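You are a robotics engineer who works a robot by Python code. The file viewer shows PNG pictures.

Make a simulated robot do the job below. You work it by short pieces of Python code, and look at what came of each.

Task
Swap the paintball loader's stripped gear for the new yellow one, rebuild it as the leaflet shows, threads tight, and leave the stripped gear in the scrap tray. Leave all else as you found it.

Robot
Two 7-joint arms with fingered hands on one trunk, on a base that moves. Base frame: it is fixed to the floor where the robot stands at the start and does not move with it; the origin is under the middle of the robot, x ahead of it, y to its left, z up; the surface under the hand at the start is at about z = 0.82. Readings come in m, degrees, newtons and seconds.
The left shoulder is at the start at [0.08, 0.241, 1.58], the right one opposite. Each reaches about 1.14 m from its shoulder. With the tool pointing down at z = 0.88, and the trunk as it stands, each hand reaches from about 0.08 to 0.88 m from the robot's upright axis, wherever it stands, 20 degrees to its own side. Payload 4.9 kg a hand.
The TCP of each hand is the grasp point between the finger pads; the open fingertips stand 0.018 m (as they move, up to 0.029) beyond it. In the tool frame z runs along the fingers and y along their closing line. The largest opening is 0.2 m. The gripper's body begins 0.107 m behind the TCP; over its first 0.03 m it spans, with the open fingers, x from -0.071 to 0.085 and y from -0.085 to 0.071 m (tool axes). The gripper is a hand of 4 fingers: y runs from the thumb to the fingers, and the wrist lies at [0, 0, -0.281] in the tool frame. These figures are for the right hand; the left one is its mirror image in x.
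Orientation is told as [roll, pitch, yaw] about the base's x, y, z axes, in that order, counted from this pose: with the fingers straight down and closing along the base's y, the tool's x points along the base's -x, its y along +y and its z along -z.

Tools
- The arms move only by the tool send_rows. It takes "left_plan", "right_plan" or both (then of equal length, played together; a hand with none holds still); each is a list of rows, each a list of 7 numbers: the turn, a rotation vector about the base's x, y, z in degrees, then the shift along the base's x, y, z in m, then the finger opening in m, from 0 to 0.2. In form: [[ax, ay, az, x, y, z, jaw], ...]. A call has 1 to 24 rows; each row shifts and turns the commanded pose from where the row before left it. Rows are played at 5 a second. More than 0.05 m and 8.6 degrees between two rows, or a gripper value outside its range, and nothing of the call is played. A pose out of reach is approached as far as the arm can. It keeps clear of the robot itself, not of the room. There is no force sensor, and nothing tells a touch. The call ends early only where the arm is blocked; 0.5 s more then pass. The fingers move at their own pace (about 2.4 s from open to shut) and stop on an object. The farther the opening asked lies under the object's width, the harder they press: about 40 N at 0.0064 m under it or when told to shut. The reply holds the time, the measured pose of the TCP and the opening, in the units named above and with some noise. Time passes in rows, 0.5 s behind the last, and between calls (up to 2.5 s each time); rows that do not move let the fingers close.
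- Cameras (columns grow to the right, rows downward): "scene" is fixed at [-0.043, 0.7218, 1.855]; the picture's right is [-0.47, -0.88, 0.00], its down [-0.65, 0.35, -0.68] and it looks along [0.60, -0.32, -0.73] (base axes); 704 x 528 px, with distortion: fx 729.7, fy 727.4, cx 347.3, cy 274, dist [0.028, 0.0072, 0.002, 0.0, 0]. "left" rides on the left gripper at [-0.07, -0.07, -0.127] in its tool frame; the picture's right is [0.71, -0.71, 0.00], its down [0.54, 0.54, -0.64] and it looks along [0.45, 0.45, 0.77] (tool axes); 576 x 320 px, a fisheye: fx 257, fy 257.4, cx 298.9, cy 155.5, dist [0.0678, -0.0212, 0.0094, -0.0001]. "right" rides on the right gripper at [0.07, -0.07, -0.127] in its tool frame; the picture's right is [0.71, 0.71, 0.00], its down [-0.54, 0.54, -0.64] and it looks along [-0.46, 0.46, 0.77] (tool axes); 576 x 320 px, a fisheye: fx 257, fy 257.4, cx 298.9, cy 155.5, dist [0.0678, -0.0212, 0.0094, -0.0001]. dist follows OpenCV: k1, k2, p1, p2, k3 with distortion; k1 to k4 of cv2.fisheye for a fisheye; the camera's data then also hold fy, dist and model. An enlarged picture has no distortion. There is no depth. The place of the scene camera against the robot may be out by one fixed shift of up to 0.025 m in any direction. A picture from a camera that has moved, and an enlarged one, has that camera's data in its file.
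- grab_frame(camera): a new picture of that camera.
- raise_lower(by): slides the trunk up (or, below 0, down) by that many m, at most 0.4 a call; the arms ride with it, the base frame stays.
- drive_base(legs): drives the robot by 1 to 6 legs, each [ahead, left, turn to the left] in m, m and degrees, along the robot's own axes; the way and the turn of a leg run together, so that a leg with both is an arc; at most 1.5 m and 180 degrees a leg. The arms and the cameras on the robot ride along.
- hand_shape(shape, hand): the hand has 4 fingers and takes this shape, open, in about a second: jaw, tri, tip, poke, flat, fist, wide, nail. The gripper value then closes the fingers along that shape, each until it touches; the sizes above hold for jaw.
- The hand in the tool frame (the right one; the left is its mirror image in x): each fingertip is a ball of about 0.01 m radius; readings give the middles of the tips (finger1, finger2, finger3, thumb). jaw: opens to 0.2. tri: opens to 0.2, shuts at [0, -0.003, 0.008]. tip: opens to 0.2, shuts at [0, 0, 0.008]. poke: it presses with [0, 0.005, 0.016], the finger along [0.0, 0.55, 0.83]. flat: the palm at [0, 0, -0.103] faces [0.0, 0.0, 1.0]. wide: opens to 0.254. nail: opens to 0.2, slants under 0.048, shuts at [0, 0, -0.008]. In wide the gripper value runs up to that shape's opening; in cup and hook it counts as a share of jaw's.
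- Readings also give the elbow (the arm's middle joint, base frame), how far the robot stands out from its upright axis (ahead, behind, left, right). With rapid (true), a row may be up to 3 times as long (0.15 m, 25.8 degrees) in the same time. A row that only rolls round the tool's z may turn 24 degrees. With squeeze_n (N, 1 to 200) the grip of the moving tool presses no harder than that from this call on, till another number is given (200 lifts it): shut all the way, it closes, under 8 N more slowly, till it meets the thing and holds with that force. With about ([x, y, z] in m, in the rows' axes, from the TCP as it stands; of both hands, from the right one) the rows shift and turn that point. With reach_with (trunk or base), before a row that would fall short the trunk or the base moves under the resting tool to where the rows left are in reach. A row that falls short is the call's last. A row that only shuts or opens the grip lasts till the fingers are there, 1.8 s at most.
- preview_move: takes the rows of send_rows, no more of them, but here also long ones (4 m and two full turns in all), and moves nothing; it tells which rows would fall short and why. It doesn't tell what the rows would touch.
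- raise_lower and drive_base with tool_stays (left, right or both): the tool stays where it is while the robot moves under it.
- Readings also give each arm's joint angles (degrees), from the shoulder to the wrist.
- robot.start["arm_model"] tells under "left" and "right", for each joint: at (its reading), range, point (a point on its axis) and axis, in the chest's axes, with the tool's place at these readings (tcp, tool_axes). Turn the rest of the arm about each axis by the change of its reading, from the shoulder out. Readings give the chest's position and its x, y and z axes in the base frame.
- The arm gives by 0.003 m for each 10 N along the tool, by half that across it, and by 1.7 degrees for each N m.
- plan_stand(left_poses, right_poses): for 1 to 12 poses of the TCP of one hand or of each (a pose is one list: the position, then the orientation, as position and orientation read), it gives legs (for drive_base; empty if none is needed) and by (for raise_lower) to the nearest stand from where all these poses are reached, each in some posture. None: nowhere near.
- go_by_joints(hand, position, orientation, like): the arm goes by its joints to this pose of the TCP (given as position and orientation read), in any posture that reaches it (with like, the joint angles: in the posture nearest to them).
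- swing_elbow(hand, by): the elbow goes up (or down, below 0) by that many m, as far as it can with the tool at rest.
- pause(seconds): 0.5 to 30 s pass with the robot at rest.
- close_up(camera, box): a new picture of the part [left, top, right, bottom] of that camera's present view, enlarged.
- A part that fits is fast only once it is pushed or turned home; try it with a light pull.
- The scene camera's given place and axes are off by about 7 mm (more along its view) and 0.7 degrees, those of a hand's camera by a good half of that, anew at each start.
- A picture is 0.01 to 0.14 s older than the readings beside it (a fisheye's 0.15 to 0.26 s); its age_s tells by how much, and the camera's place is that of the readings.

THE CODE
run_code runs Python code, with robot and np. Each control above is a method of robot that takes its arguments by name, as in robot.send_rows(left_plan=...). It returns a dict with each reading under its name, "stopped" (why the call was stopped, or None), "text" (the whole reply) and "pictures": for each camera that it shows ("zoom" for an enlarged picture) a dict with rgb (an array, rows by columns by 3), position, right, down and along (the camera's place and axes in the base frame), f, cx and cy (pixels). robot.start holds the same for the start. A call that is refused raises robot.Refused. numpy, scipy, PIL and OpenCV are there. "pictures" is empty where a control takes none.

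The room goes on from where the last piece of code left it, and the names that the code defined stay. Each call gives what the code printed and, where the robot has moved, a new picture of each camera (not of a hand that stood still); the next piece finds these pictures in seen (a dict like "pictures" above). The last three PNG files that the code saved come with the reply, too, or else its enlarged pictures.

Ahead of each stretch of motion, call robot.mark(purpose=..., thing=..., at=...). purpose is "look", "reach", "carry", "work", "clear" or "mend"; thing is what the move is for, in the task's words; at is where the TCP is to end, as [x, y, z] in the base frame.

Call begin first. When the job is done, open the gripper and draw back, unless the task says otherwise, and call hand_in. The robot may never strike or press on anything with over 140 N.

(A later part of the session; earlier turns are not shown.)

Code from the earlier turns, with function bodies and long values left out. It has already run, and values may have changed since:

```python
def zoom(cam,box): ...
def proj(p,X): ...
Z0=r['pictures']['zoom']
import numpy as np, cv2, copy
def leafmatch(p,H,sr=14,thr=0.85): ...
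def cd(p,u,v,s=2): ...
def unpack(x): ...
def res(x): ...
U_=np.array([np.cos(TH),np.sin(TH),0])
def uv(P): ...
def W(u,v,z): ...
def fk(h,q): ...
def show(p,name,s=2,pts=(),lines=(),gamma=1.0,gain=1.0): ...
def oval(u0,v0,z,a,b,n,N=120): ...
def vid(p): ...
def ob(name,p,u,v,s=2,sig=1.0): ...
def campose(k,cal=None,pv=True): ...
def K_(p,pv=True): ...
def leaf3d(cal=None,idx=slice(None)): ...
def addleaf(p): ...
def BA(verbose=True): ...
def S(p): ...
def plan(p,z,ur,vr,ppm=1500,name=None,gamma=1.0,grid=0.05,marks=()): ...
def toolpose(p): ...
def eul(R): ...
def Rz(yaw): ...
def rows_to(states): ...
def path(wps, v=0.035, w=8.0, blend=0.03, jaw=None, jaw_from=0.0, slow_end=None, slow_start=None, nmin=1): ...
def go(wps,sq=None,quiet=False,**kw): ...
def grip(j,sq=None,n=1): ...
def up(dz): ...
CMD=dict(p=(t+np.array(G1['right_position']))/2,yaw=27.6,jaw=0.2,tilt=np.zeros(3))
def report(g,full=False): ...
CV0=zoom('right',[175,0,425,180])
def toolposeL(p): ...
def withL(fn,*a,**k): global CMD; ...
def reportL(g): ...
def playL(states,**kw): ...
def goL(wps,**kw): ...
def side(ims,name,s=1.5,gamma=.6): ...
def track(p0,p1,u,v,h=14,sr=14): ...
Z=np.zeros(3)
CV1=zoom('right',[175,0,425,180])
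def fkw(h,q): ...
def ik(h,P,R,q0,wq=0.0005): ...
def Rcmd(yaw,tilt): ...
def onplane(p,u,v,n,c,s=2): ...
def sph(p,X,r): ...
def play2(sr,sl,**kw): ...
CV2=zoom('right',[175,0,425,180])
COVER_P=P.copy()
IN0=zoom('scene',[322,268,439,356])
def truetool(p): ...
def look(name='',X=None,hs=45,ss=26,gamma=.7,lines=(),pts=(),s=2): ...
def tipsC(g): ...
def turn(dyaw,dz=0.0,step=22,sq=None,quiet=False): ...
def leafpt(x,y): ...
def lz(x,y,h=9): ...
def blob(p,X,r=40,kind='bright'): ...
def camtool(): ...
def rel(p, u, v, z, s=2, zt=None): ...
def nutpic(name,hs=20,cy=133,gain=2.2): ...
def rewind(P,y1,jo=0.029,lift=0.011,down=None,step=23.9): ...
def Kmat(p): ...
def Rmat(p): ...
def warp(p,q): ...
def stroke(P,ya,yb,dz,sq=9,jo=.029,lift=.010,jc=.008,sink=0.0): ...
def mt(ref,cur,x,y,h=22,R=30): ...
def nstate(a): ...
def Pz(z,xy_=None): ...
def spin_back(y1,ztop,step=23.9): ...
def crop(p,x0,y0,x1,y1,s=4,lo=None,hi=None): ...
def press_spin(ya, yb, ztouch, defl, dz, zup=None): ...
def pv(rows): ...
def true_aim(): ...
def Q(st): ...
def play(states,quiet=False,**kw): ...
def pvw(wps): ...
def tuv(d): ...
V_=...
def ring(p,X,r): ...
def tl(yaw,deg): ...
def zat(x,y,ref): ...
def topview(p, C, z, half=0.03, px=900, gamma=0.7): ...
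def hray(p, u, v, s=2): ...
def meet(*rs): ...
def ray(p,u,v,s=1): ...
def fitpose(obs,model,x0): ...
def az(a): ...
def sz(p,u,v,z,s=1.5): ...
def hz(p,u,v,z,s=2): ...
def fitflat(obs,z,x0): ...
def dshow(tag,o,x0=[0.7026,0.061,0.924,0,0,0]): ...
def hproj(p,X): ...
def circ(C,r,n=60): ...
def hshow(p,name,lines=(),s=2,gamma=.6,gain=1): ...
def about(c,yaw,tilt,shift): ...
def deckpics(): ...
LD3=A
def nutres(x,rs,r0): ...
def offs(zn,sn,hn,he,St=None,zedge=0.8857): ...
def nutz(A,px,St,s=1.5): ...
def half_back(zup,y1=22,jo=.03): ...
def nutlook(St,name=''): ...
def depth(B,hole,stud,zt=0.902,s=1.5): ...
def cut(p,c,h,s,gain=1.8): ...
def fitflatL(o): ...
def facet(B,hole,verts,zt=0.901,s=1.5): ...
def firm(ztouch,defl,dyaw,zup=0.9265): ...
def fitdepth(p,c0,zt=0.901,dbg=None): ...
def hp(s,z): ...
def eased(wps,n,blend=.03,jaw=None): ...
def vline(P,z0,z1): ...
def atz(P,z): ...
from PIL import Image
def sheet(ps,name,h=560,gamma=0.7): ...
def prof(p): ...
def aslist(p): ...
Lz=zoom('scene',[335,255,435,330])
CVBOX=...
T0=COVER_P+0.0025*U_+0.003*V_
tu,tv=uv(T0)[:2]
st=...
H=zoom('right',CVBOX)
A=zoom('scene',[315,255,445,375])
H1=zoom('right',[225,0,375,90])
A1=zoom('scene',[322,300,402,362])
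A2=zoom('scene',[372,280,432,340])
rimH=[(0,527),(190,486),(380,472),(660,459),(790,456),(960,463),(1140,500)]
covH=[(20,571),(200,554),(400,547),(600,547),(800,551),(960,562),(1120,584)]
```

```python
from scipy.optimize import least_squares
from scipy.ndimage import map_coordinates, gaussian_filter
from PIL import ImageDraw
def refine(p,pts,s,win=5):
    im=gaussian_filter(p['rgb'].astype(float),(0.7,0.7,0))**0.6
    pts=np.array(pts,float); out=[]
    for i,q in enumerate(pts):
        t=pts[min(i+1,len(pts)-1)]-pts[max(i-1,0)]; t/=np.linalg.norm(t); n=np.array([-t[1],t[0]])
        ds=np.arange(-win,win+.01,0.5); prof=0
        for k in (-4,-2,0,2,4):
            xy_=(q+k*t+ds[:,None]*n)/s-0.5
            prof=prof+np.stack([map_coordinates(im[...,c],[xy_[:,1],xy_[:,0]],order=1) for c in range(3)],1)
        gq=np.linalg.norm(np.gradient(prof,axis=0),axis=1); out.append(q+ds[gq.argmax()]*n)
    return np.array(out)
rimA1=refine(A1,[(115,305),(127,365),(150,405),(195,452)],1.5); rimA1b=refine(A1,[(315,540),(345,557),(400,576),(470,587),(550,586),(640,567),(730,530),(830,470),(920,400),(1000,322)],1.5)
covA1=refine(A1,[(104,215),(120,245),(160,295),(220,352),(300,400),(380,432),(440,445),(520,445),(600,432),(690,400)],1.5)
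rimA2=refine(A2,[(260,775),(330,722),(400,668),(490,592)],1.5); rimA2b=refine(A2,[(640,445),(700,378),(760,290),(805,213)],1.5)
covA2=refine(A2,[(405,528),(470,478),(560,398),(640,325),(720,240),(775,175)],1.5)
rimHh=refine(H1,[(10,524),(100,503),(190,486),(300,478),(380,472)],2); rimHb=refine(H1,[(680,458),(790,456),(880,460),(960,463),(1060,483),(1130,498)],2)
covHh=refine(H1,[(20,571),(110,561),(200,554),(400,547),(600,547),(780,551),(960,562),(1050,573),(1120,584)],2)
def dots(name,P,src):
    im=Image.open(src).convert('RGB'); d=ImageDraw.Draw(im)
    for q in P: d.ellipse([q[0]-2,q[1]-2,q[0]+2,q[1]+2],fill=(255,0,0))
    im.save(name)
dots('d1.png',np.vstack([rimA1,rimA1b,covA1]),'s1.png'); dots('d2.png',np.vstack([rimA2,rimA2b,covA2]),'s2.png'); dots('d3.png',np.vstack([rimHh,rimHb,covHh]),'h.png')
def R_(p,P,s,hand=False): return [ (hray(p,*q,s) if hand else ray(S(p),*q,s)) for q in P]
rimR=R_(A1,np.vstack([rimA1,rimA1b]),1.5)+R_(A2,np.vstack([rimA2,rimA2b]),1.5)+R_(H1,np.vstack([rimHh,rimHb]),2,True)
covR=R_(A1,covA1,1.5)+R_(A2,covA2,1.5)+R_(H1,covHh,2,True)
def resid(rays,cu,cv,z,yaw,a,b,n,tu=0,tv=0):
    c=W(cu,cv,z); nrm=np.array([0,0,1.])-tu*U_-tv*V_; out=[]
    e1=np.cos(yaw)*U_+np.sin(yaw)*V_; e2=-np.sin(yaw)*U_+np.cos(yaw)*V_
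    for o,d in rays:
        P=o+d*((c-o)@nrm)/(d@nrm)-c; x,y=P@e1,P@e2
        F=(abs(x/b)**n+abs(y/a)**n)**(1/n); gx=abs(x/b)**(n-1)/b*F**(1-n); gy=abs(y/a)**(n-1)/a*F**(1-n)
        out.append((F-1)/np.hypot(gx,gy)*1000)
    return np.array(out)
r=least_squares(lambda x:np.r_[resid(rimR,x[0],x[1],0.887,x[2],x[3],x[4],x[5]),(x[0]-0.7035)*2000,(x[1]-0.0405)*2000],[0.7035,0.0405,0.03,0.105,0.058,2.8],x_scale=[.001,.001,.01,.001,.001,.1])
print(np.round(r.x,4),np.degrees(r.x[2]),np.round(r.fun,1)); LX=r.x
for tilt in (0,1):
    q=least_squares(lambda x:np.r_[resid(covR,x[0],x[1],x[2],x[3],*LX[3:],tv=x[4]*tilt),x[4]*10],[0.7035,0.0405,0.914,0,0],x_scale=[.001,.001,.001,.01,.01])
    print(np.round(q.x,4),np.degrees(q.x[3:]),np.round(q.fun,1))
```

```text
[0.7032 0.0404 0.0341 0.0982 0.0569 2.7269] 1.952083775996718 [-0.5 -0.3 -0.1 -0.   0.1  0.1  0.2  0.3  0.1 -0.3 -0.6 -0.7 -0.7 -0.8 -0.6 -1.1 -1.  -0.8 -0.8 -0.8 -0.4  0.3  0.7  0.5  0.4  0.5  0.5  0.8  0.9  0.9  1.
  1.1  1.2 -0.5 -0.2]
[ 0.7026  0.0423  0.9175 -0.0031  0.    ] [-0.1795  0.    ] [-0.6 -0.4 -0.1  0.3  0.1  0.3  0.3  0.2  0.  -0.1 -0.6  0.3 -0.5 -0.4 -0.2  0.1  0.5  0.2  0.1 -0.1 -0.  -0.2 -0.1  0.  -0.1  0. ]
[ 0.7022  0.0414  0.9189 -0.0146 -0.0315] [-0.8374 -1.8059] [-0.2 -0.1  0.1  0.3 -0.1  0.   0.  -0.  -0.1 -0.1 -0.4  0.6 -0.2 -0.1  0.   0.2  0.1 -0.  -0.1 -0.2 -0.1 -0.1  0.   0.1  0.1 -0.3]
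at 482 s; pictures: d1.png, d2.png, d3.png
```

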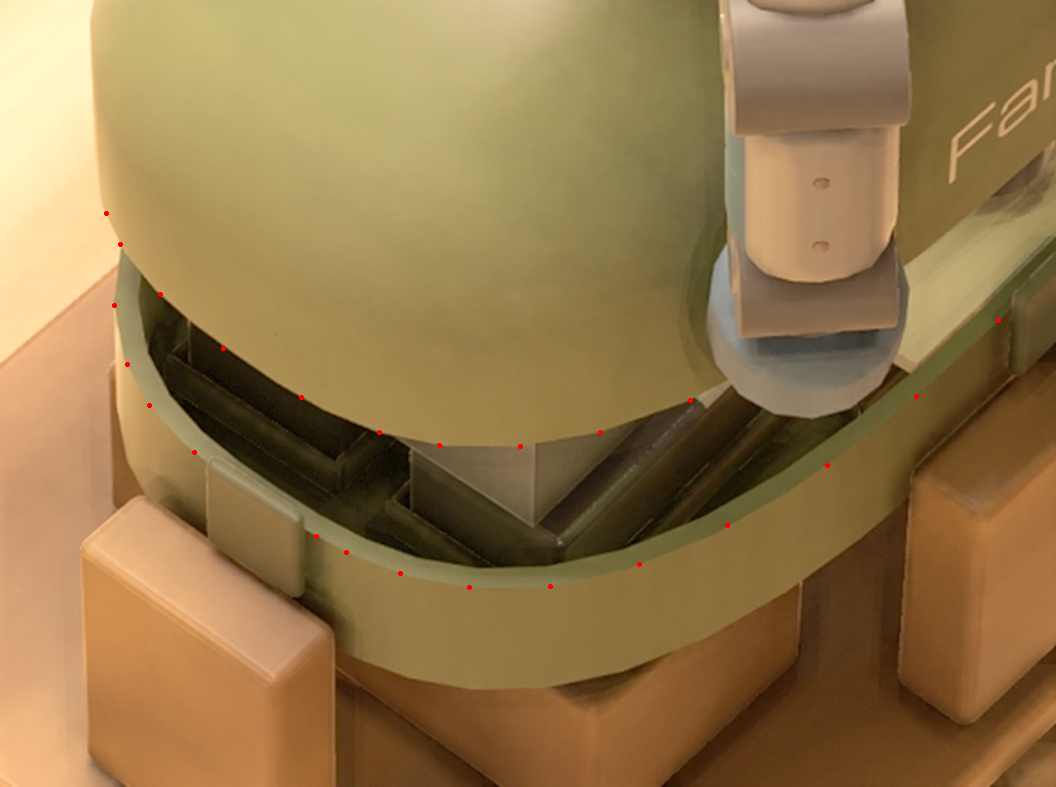

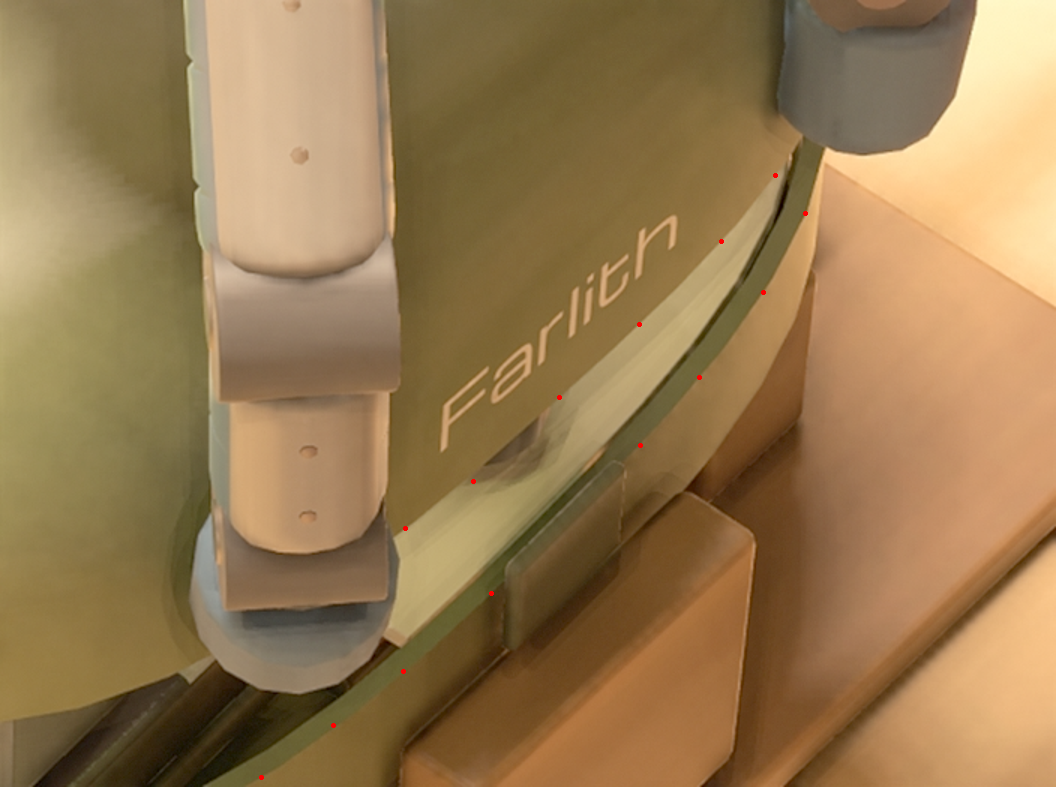

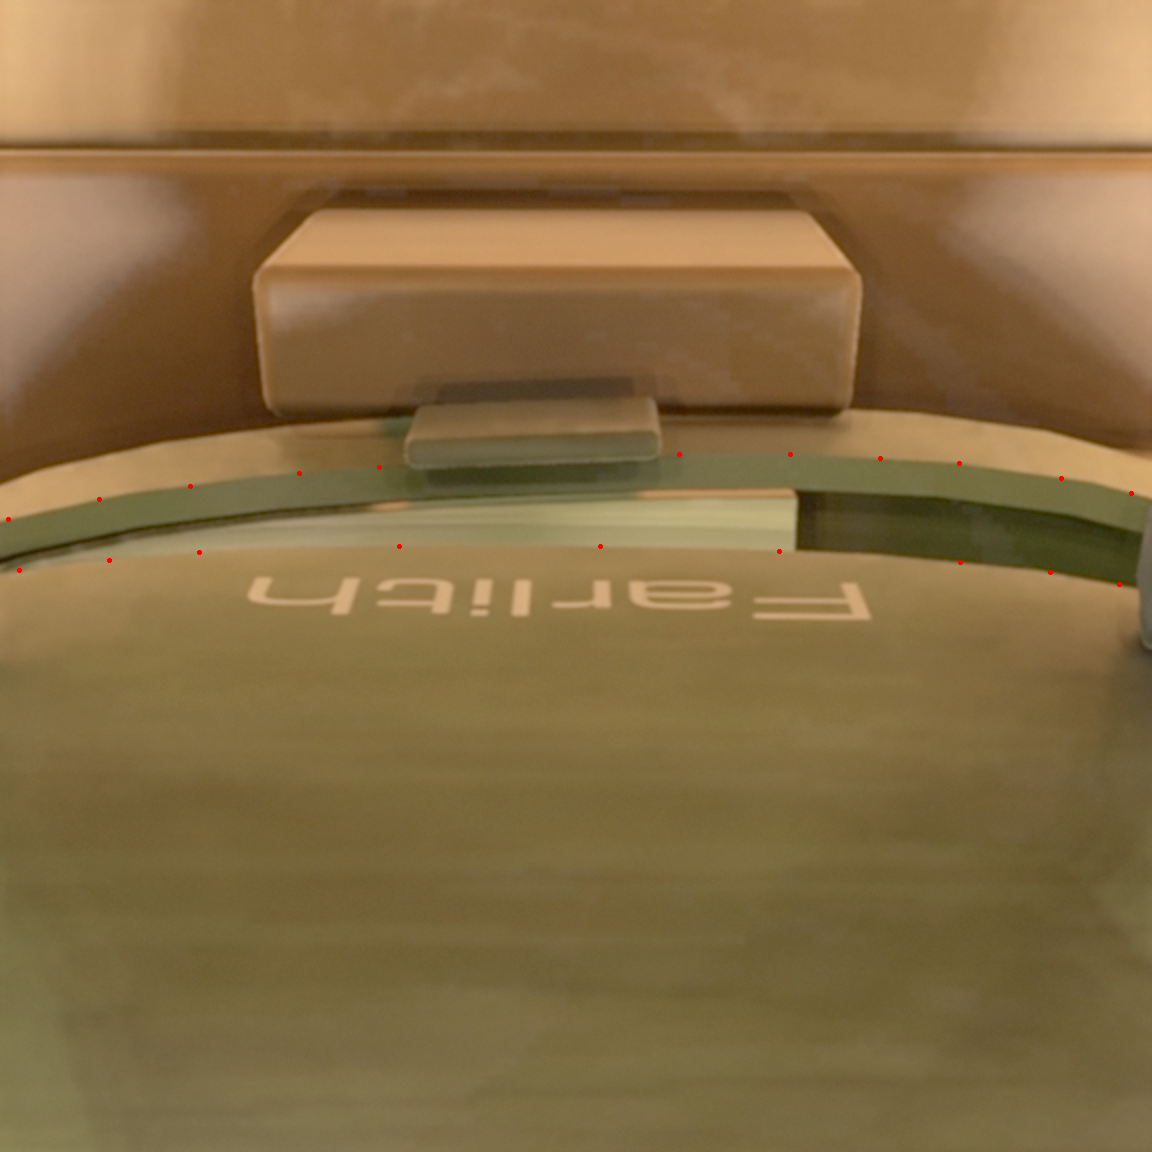

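```python
a=Image.fromarray((np.clip(LD3['rgb']/255.,0,1)**0.7*255).astype(np.uint8)).crop((200,60,704,220)).resize((1260,400),Image.BICUBIC)
b=Image.fromarray((np.clip(Lz['rgb']/255.,0,1)**0.7*255).astype(np.uint8)).crop((200,60,704,220)).resize((1260,400),Image.BICUBIC)
o=Image.new('RGB',(1260,800)); o.paste(a,(0,0)); o.paste(b,(0,400)); o.save('r1.png')
A3_=zoom('scene',[315,290,415,365]); 
def crop_same(pref,pnow):
    # warp pnow into pref's pixels (same camera centre)
    h,w=pref['rgb'].shape[:2]; yy,xx=np.mgrid[0:h,0:w]
    d=((xx-pref['cx'])/pref['f'])[...,None]*np.array(pref['right'])+((yy-pref['cy'])/pref['f'])[...,None]*np.array(pref['down'])+np.array(pref['along'])
    x=d@np.array(pnow['right']); y=d@np.array(pnow['down']); z=d@np.array(pnow['along'])
    import cv2
    return cv2.remap(pnow['rgb'],(x/z*pnow['f']+pnow['cx']).astype(np.float32),(y/z*pnow['f']+pnow['cy']).astype(np.float32),cv2.INTER_CUBIC)
for k in ['LD3','IN0','REF0','I2','ZL','M6','M7','M1','M3']:
    p=globals()[k]; print(k,p['f'],np.round(proj(S(p),W(0.66,0.12,0.887)),0) if True else '')
ref=dict(A1); ref['rgb']=crop_same(A1,IN0)
sheet([ref,A1],'r2.png',h=560,gamma=0.6)
for tilt in (0,1):
  r=least_squares(lambda x:np.r_[resid(rimR,x[0],x[1],x[6],x[2],x[3],x[4],x[5],tv=tilt*x[7]),(x[0]-0.7035)*2000,(x[1]-0.0405)*2000,x[7]*10],[0.7035,0.0405,0.03,0.105,0.058,2.8,0.887,0],x_scale=[.001,.001,.01,.001,.001,.1,.001,.01])
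  print('rim',np.round(r.x,4),np.degrees(r.x[[2,7]]),np.round(r.fun,1)); LX=r.x
  for t2 in (0,1):
    q=least_squares(lambda x:np.r_[resid(covR,x[0],x[1],x[2],x[3],*LX[3:6],tv=x[4]*t2),x[4]*10],[0.7035,0.0405,0.914,0,0],x_scale=[.001,.001,.001,.01,.01])
    print('  cov',np.round(q.x,4),np.degrees(q.x[3:]),np.round(q.fun,1))
```

```text
LD3 5086.6 [[222. 633.]]
IN0 4339.2 [[268. 462.]]
REF0 4771.8 [[148. 594.]]
I2 5098.1 [[362. 424.]]
ZL 2547.6 [[270. 387.]]
M6 3635.0 [[-114.  702.]]
M7 3635.0 [[-114.  702.]]
M1 4242.0 [[-18. 877.]]
M3 4238.1 [[-18. 935.]]
rim [0.7029 0.0403 0.0459 0.1003 0.0575 2.6955 0.8902 0.    ] [2.6316 0.    ] [-1.  -0.7 -0.4 -0.3  0.1  0.3  0.4  0.7  0.6  0.2 -0.1 -0.3 -0.4 -0.5 -0.2 -0.8 -0.7 -0.4 -0.3 -0.2 -0.   0.2  0.6  0.5  0.4  0.4  0.4  0.3  0.3  0.2  0.2
  0.2  0.2 -1.2 -0.3  0. ]
  cov [0.7033 0.0402 0.9172 0.0065 0.    ] [0.3737 0.    ] [-0.6 -0.5 -0.2  0.2  0.2  0.4  0.4  0.3  0.1 -0.1 -0.8  0.2 -0.5 -0.4 -0.2  0.   0.5  0.3  0.2  0.  -0.  -0.2 -0.1 -0.  -0.1  0. ]
  cov [ 0.7028  0.0391  0.919  -0.0076 -0.0381] [-0.4353 -2.1825] [-0.1 -0.1 -0.   0.2 -0.1  0.1  0.1  0.1 -0.  -0.1 -0.5  0.5 -0.2 -0.   0.1  0.1  0.1 -0.  -0.  -0.1 -0.1 -0.2  0.   0.1  0.1 -0.4]
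rim [ 0.7031  0.0404  0.0236  0.0979  0.0586  2.68    0.893  -0.0666] [ 1.3523 -3.8149] [-1.  -0.4 -0.   0.   0.1  0.1  0.2  0.4  0.4  0.1 -0.2 -0.2 -0.3 -0.2 -0.2 -0.7 -0.5 -0.2  0.2  0.2  0.4  0.4  0.2  0.1 -0.1 -0.1 -0.1  0.1  0.1  0.1  0.2
  0.4  0.5 -0.9 -0.2 -0.7]
  cov [0.7046 0.0419 0.9163 0.0019 0.    ] [0.1075 0.    ] [-1.2 -0.8 -0.2  0.4  0.4  0.7  0.7  0.5  0.1 -0.2 -1.1 -0.1 -0.9 -0.7 -0.2  0.3  0.8  0.4  0.2 -0.1 -0.1 -0.3 -0.1  0.  -0.   0. ]
  cov [ 0.7037  0.0401  0.9194 -0.0207 -0.0638] [-1.1861 -3.6554] [-0.4 -0.2  0.1  0.3 -0.   0.1  0.1  0.1 -0.1 -0.2 -0.6  0.4 -0.2 -0.   0.2  0.4  0.1 -0.1 -0.1 -0.3 -0.2 -0.3  0.   0.3  0.3 -0.6]
at 482 s; pictures: r1.png, r2.png
```

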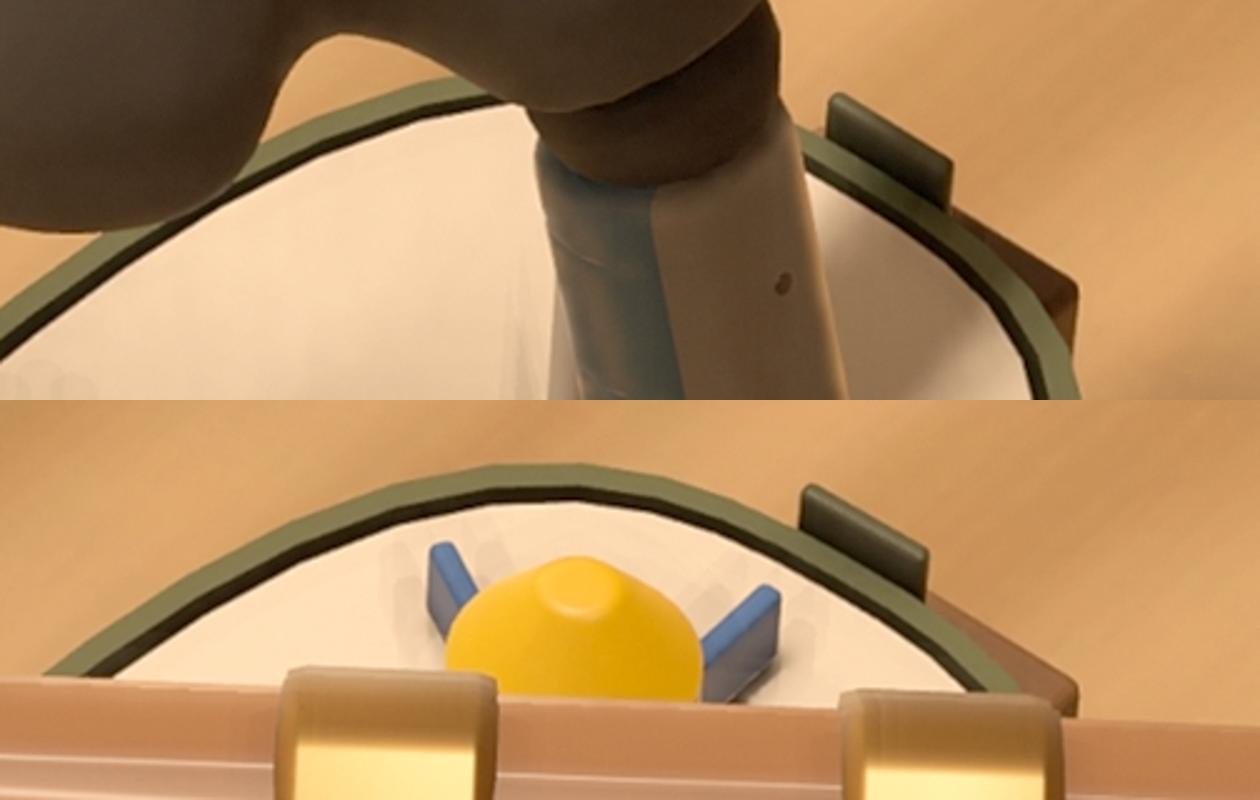

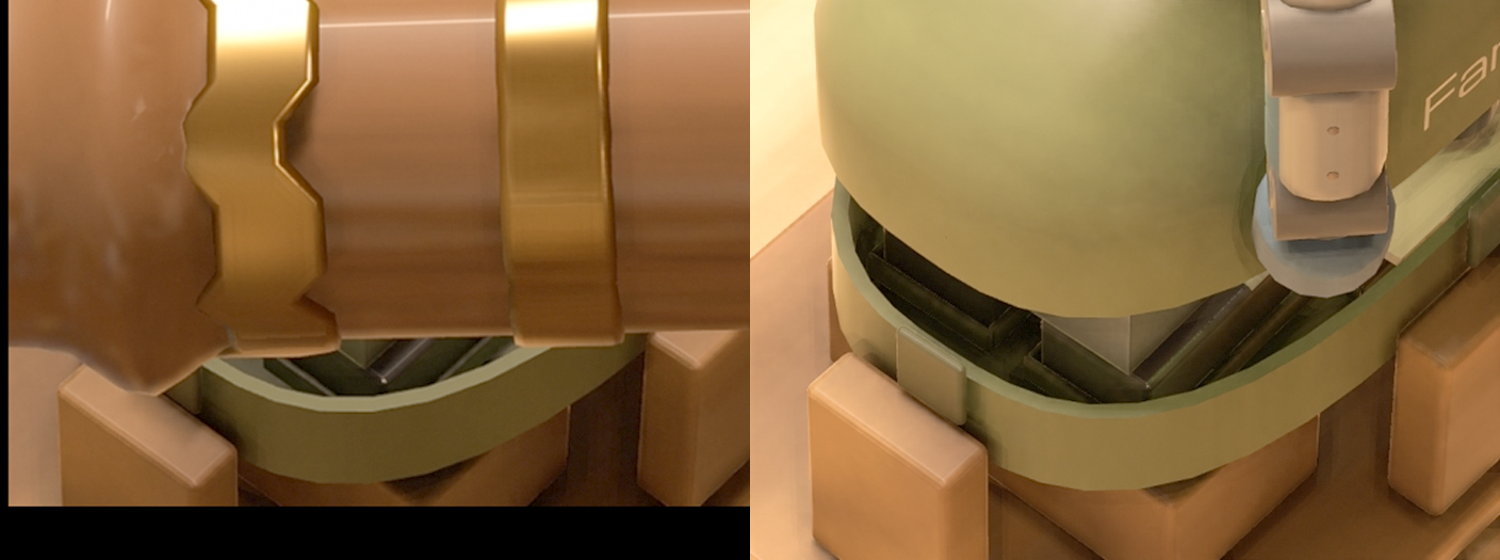

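```python
xy=(CMD['p']-0.0004*U_+0.0002*V_)[:2]; YC=-22.9
g=play([(Pz(z),y,0.125,Z) for z,y in ((0.938,-24.5),(0.932,-23.5),(0.927,YC),(0.9235,YC))])
def covlook():
    global H1,A1,A2
    H1=zoom('right',[225,0,375,90]); A1=zoom('scene',[322,300,402,362]); A2=zoom('scene',[372,280,432,340])
    show(H1,'h.png',s=2,gamma=0.55); show(A1,'s1.png',s=1.5,gamma=0.6); show(A2,'s2.png',s=1.5,gamma=0.6)
covlook()
```

```text
t 483.3 stop None | cmd [0.6481 0.2774 0.9235] yaw -22.9 | read-cmd [ 1.  -0.8  0.3] ori [-0.1, 0.0, -22.7] open 0.1394 | cam-cmd [ 1.7 -0.7  0.1] [ -0.09  -0.01 -22.72]
   q [-55.0, 13.7, 44.0, 93.3, -9.7, -102.9, -30.1] tips [[0.0793, -0.0031, 0.0085], [-0.0012, 0.0768, 0.0082], [-0.0792, -0.0022, 0.0084], [0.0006, -0.0825, 0.0078]]
at 483 s; pictures: scene, right, h.png, s1.png, s2.png
```

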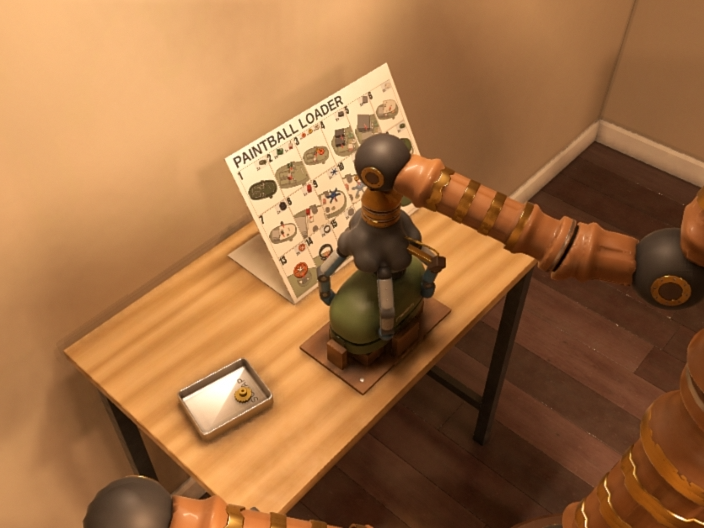

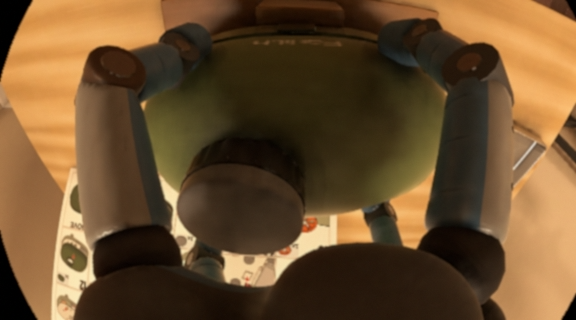

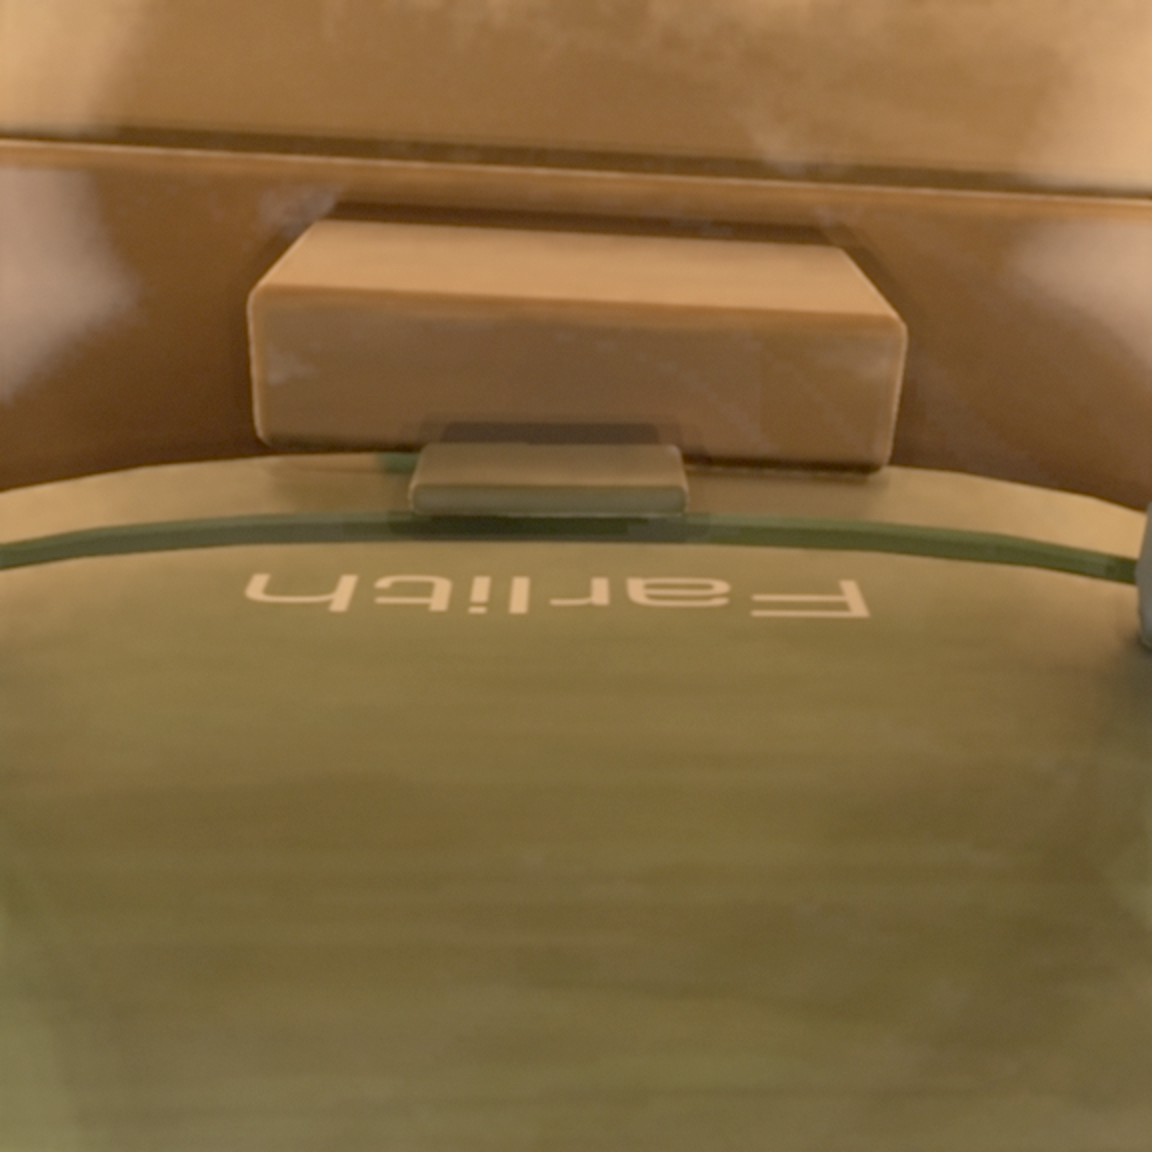

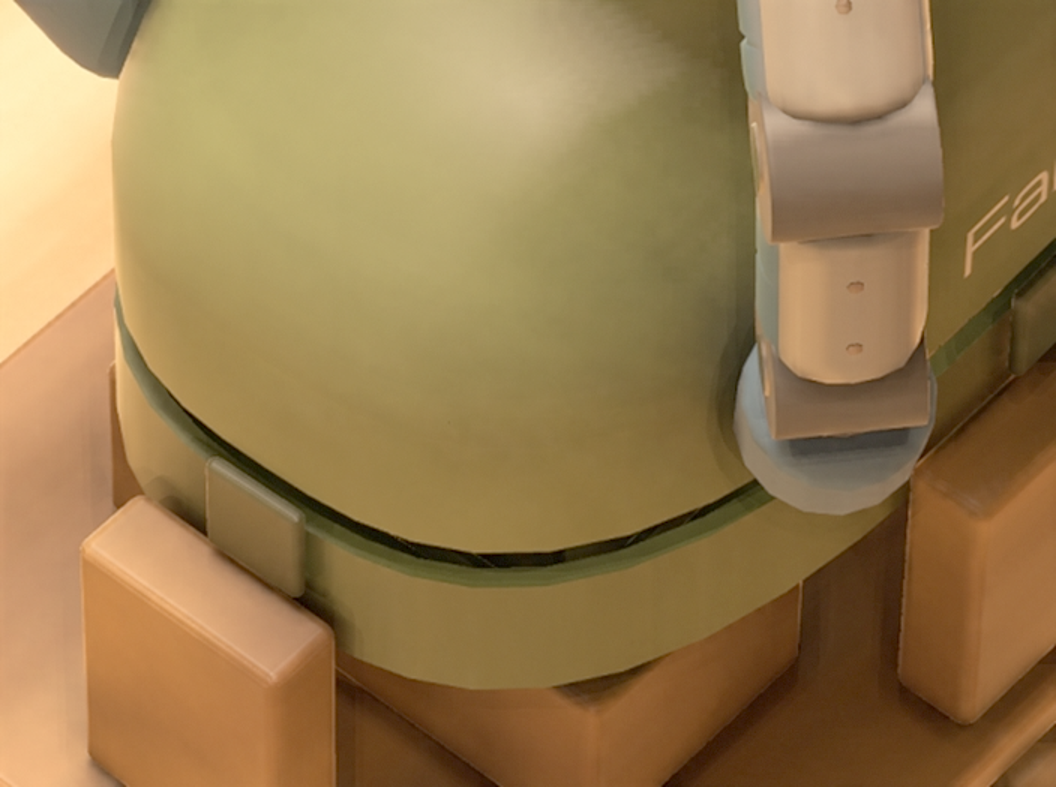

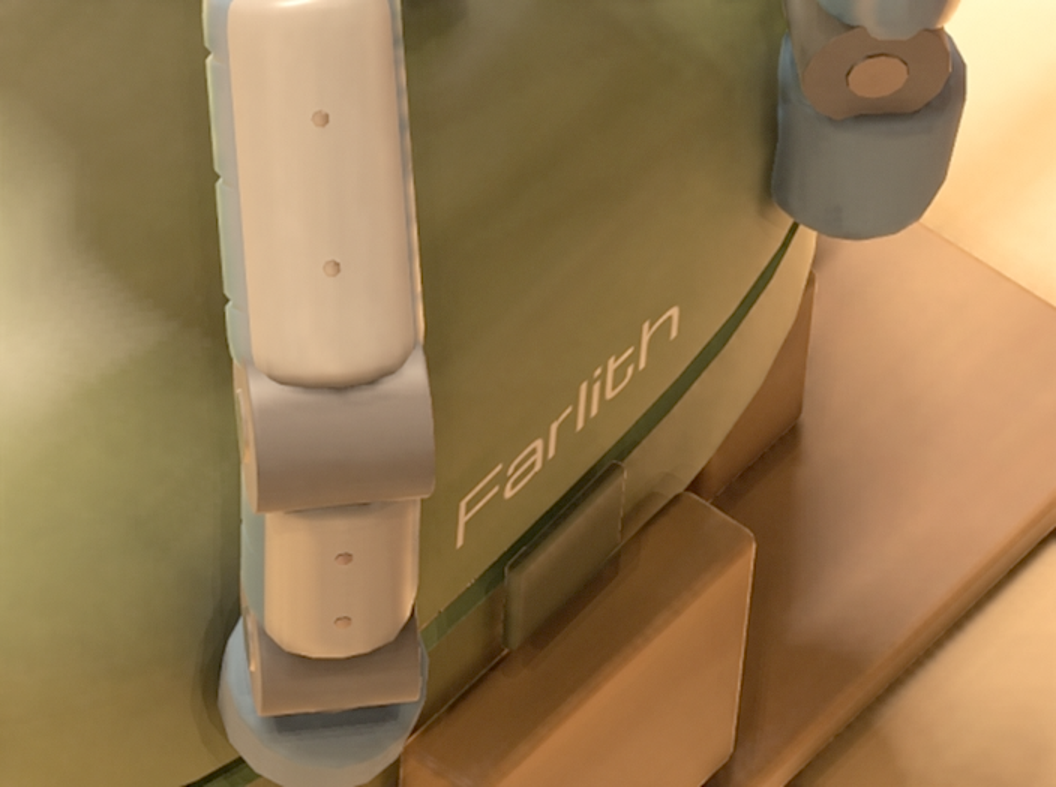

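```python
xy=(CMD['p']-0.0004*V_)[:2]
g=play([(Pz(z),YC,0.125,Z) for z in (0.9218,0.920,0.9182,0.9165,0.915)])
covlook()
```

```text
t 484.9 stop None | cmd [0.6482 0.277  0.915 ] yaw -22.9 | read-cmd [0.  0.5 0.1] ori [-0.2, -0.1, -22.7] open 0.1391 | cam-cmd [ 0.7 -0.4  1.3] [ -0.18  -0.1  -22.66]
   q [-54.8, 13.7, 43.9, 92.2, -9.7, -101.9, -30.0] tips [[0.0793, -0.0031, 0.0085], [-0.0012, 0.0768, 0.0082], [-0.0792, -0.0022, 0.0084], [0.0006, -0.0825, 0.0078]]
at 485 s; pictures: scene, right, h.png, s1.png, s2.png
```

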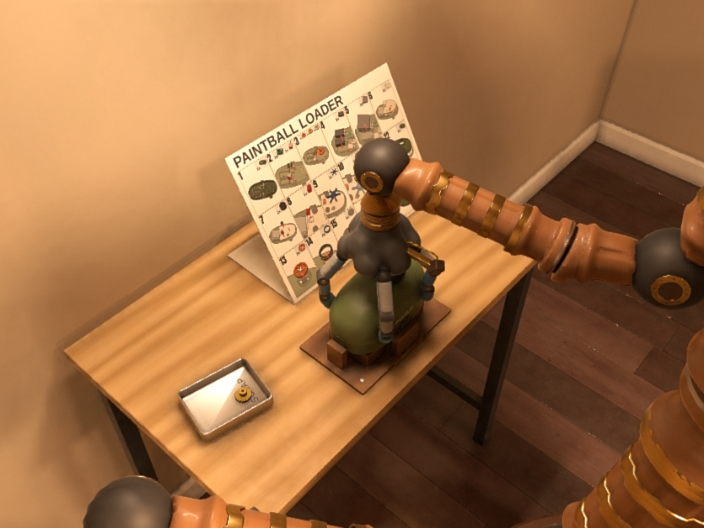

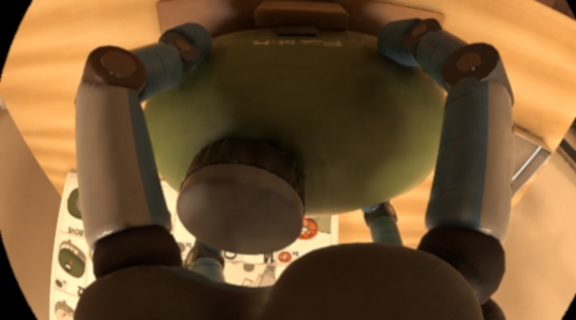

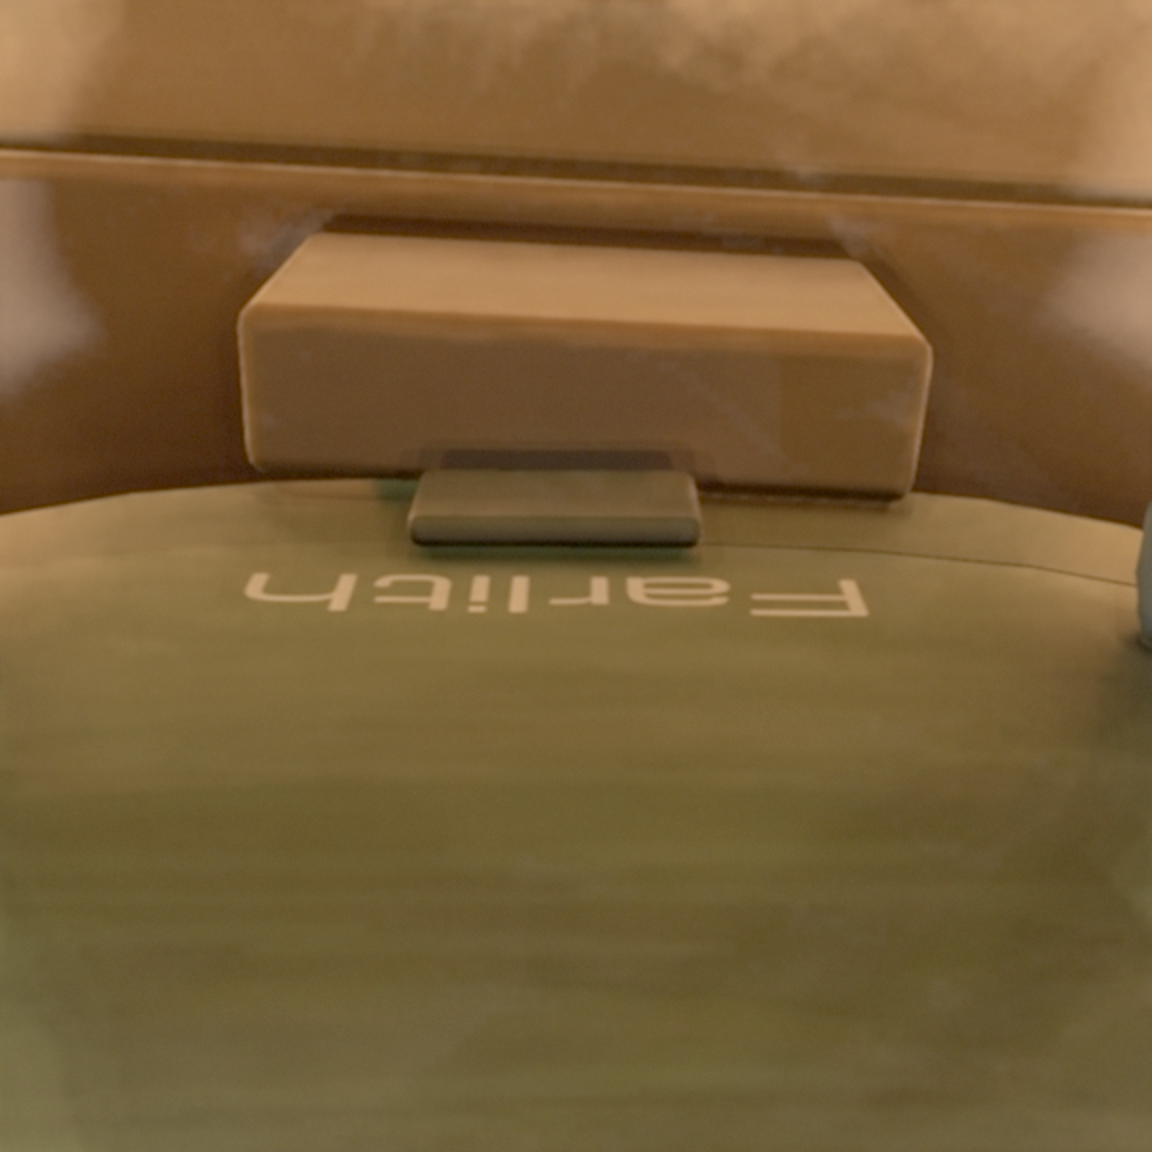

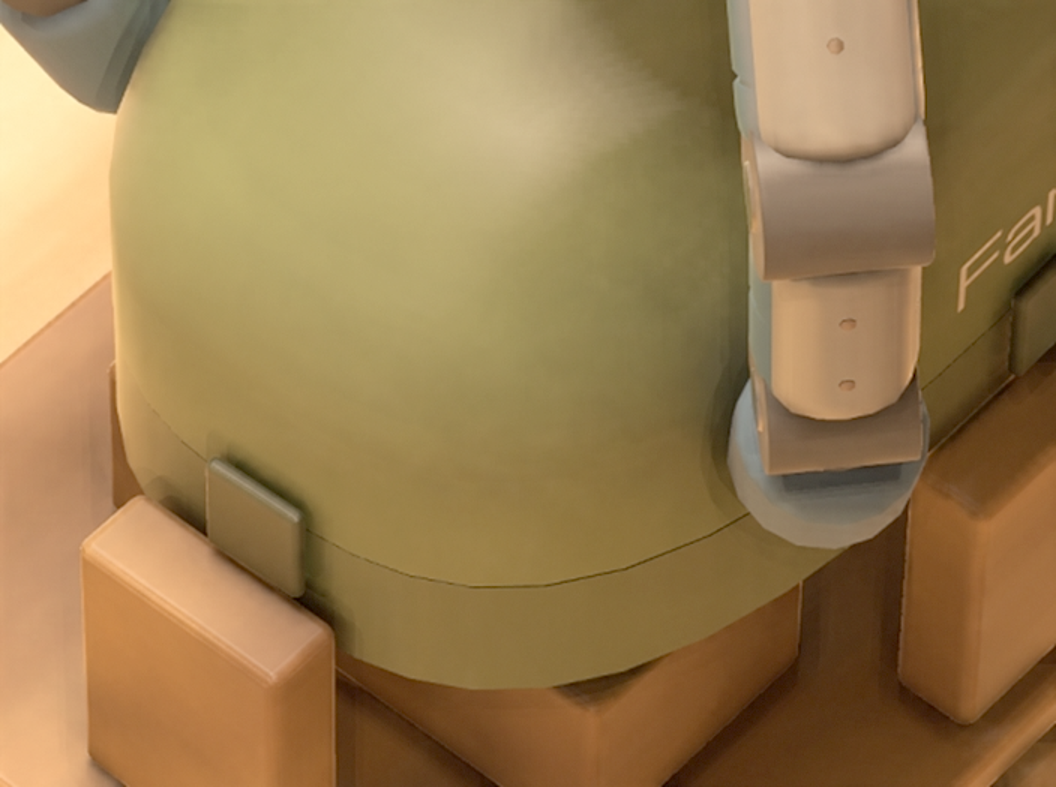

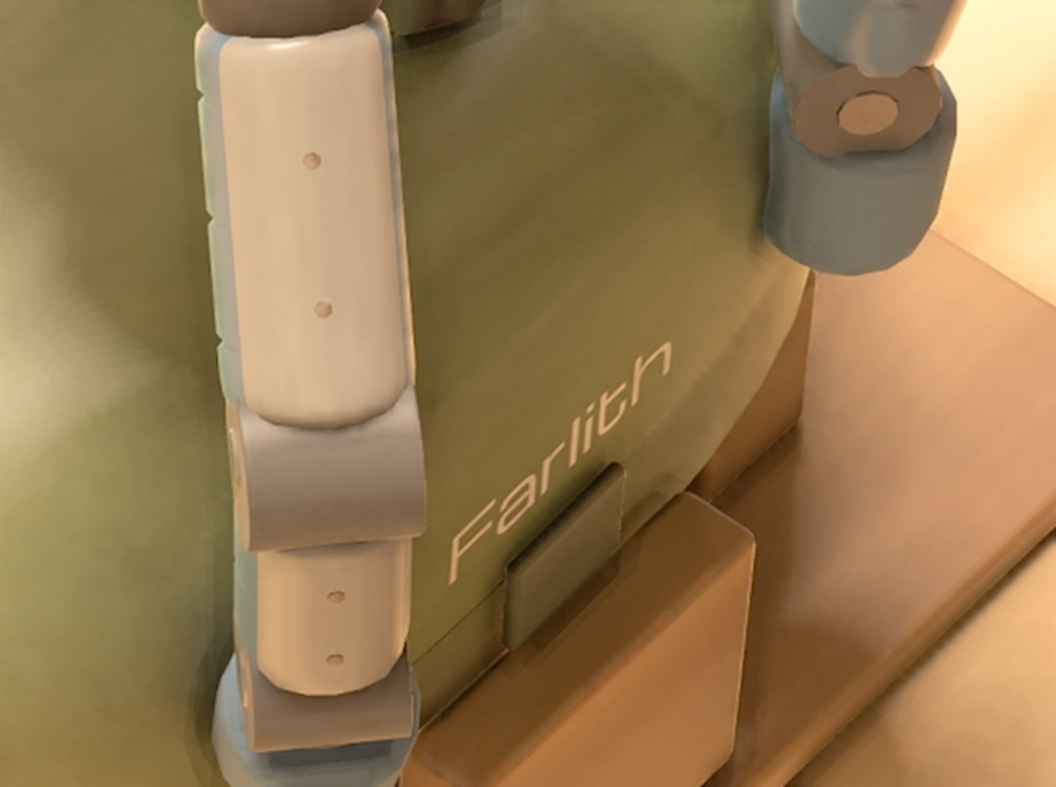

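```python
robot.mark(purpose='work',thing='top cover',at=[float(xy[0]),float(xy[1]),0.905])
CVS=(H1,A1,A2)
g=play([(Pz(z),YC,0.125,Z) for z in (0.913,0.9105,0.908,0.9055)],squeeze_n=40)
covlook()
```

```text
t 486.1 stop None | cmd [0.6482 0.277  0.9055] yaw -22.9 | read-cmd [ 0.3 -0.3  9.1] ori [-0.1, -0.2, -22.8] open 0.1379 | cam-cmd [1.4 1.3 9.7] [ -0.1   -0.19 -22.81]
   q [-54.6, 13.8, 43.8, 91.8, -9.8, -101.6, -29.9] tips [[0.078, -0.004, 0.0082], [-0.0023, 0.0767, 0.0077], [-0.0791, -0.0015, 0.0085], [0.0004, -0.0815, 0.0079]]
at 486 s; pictures: scene, h.png, s1.png, s2.png
```

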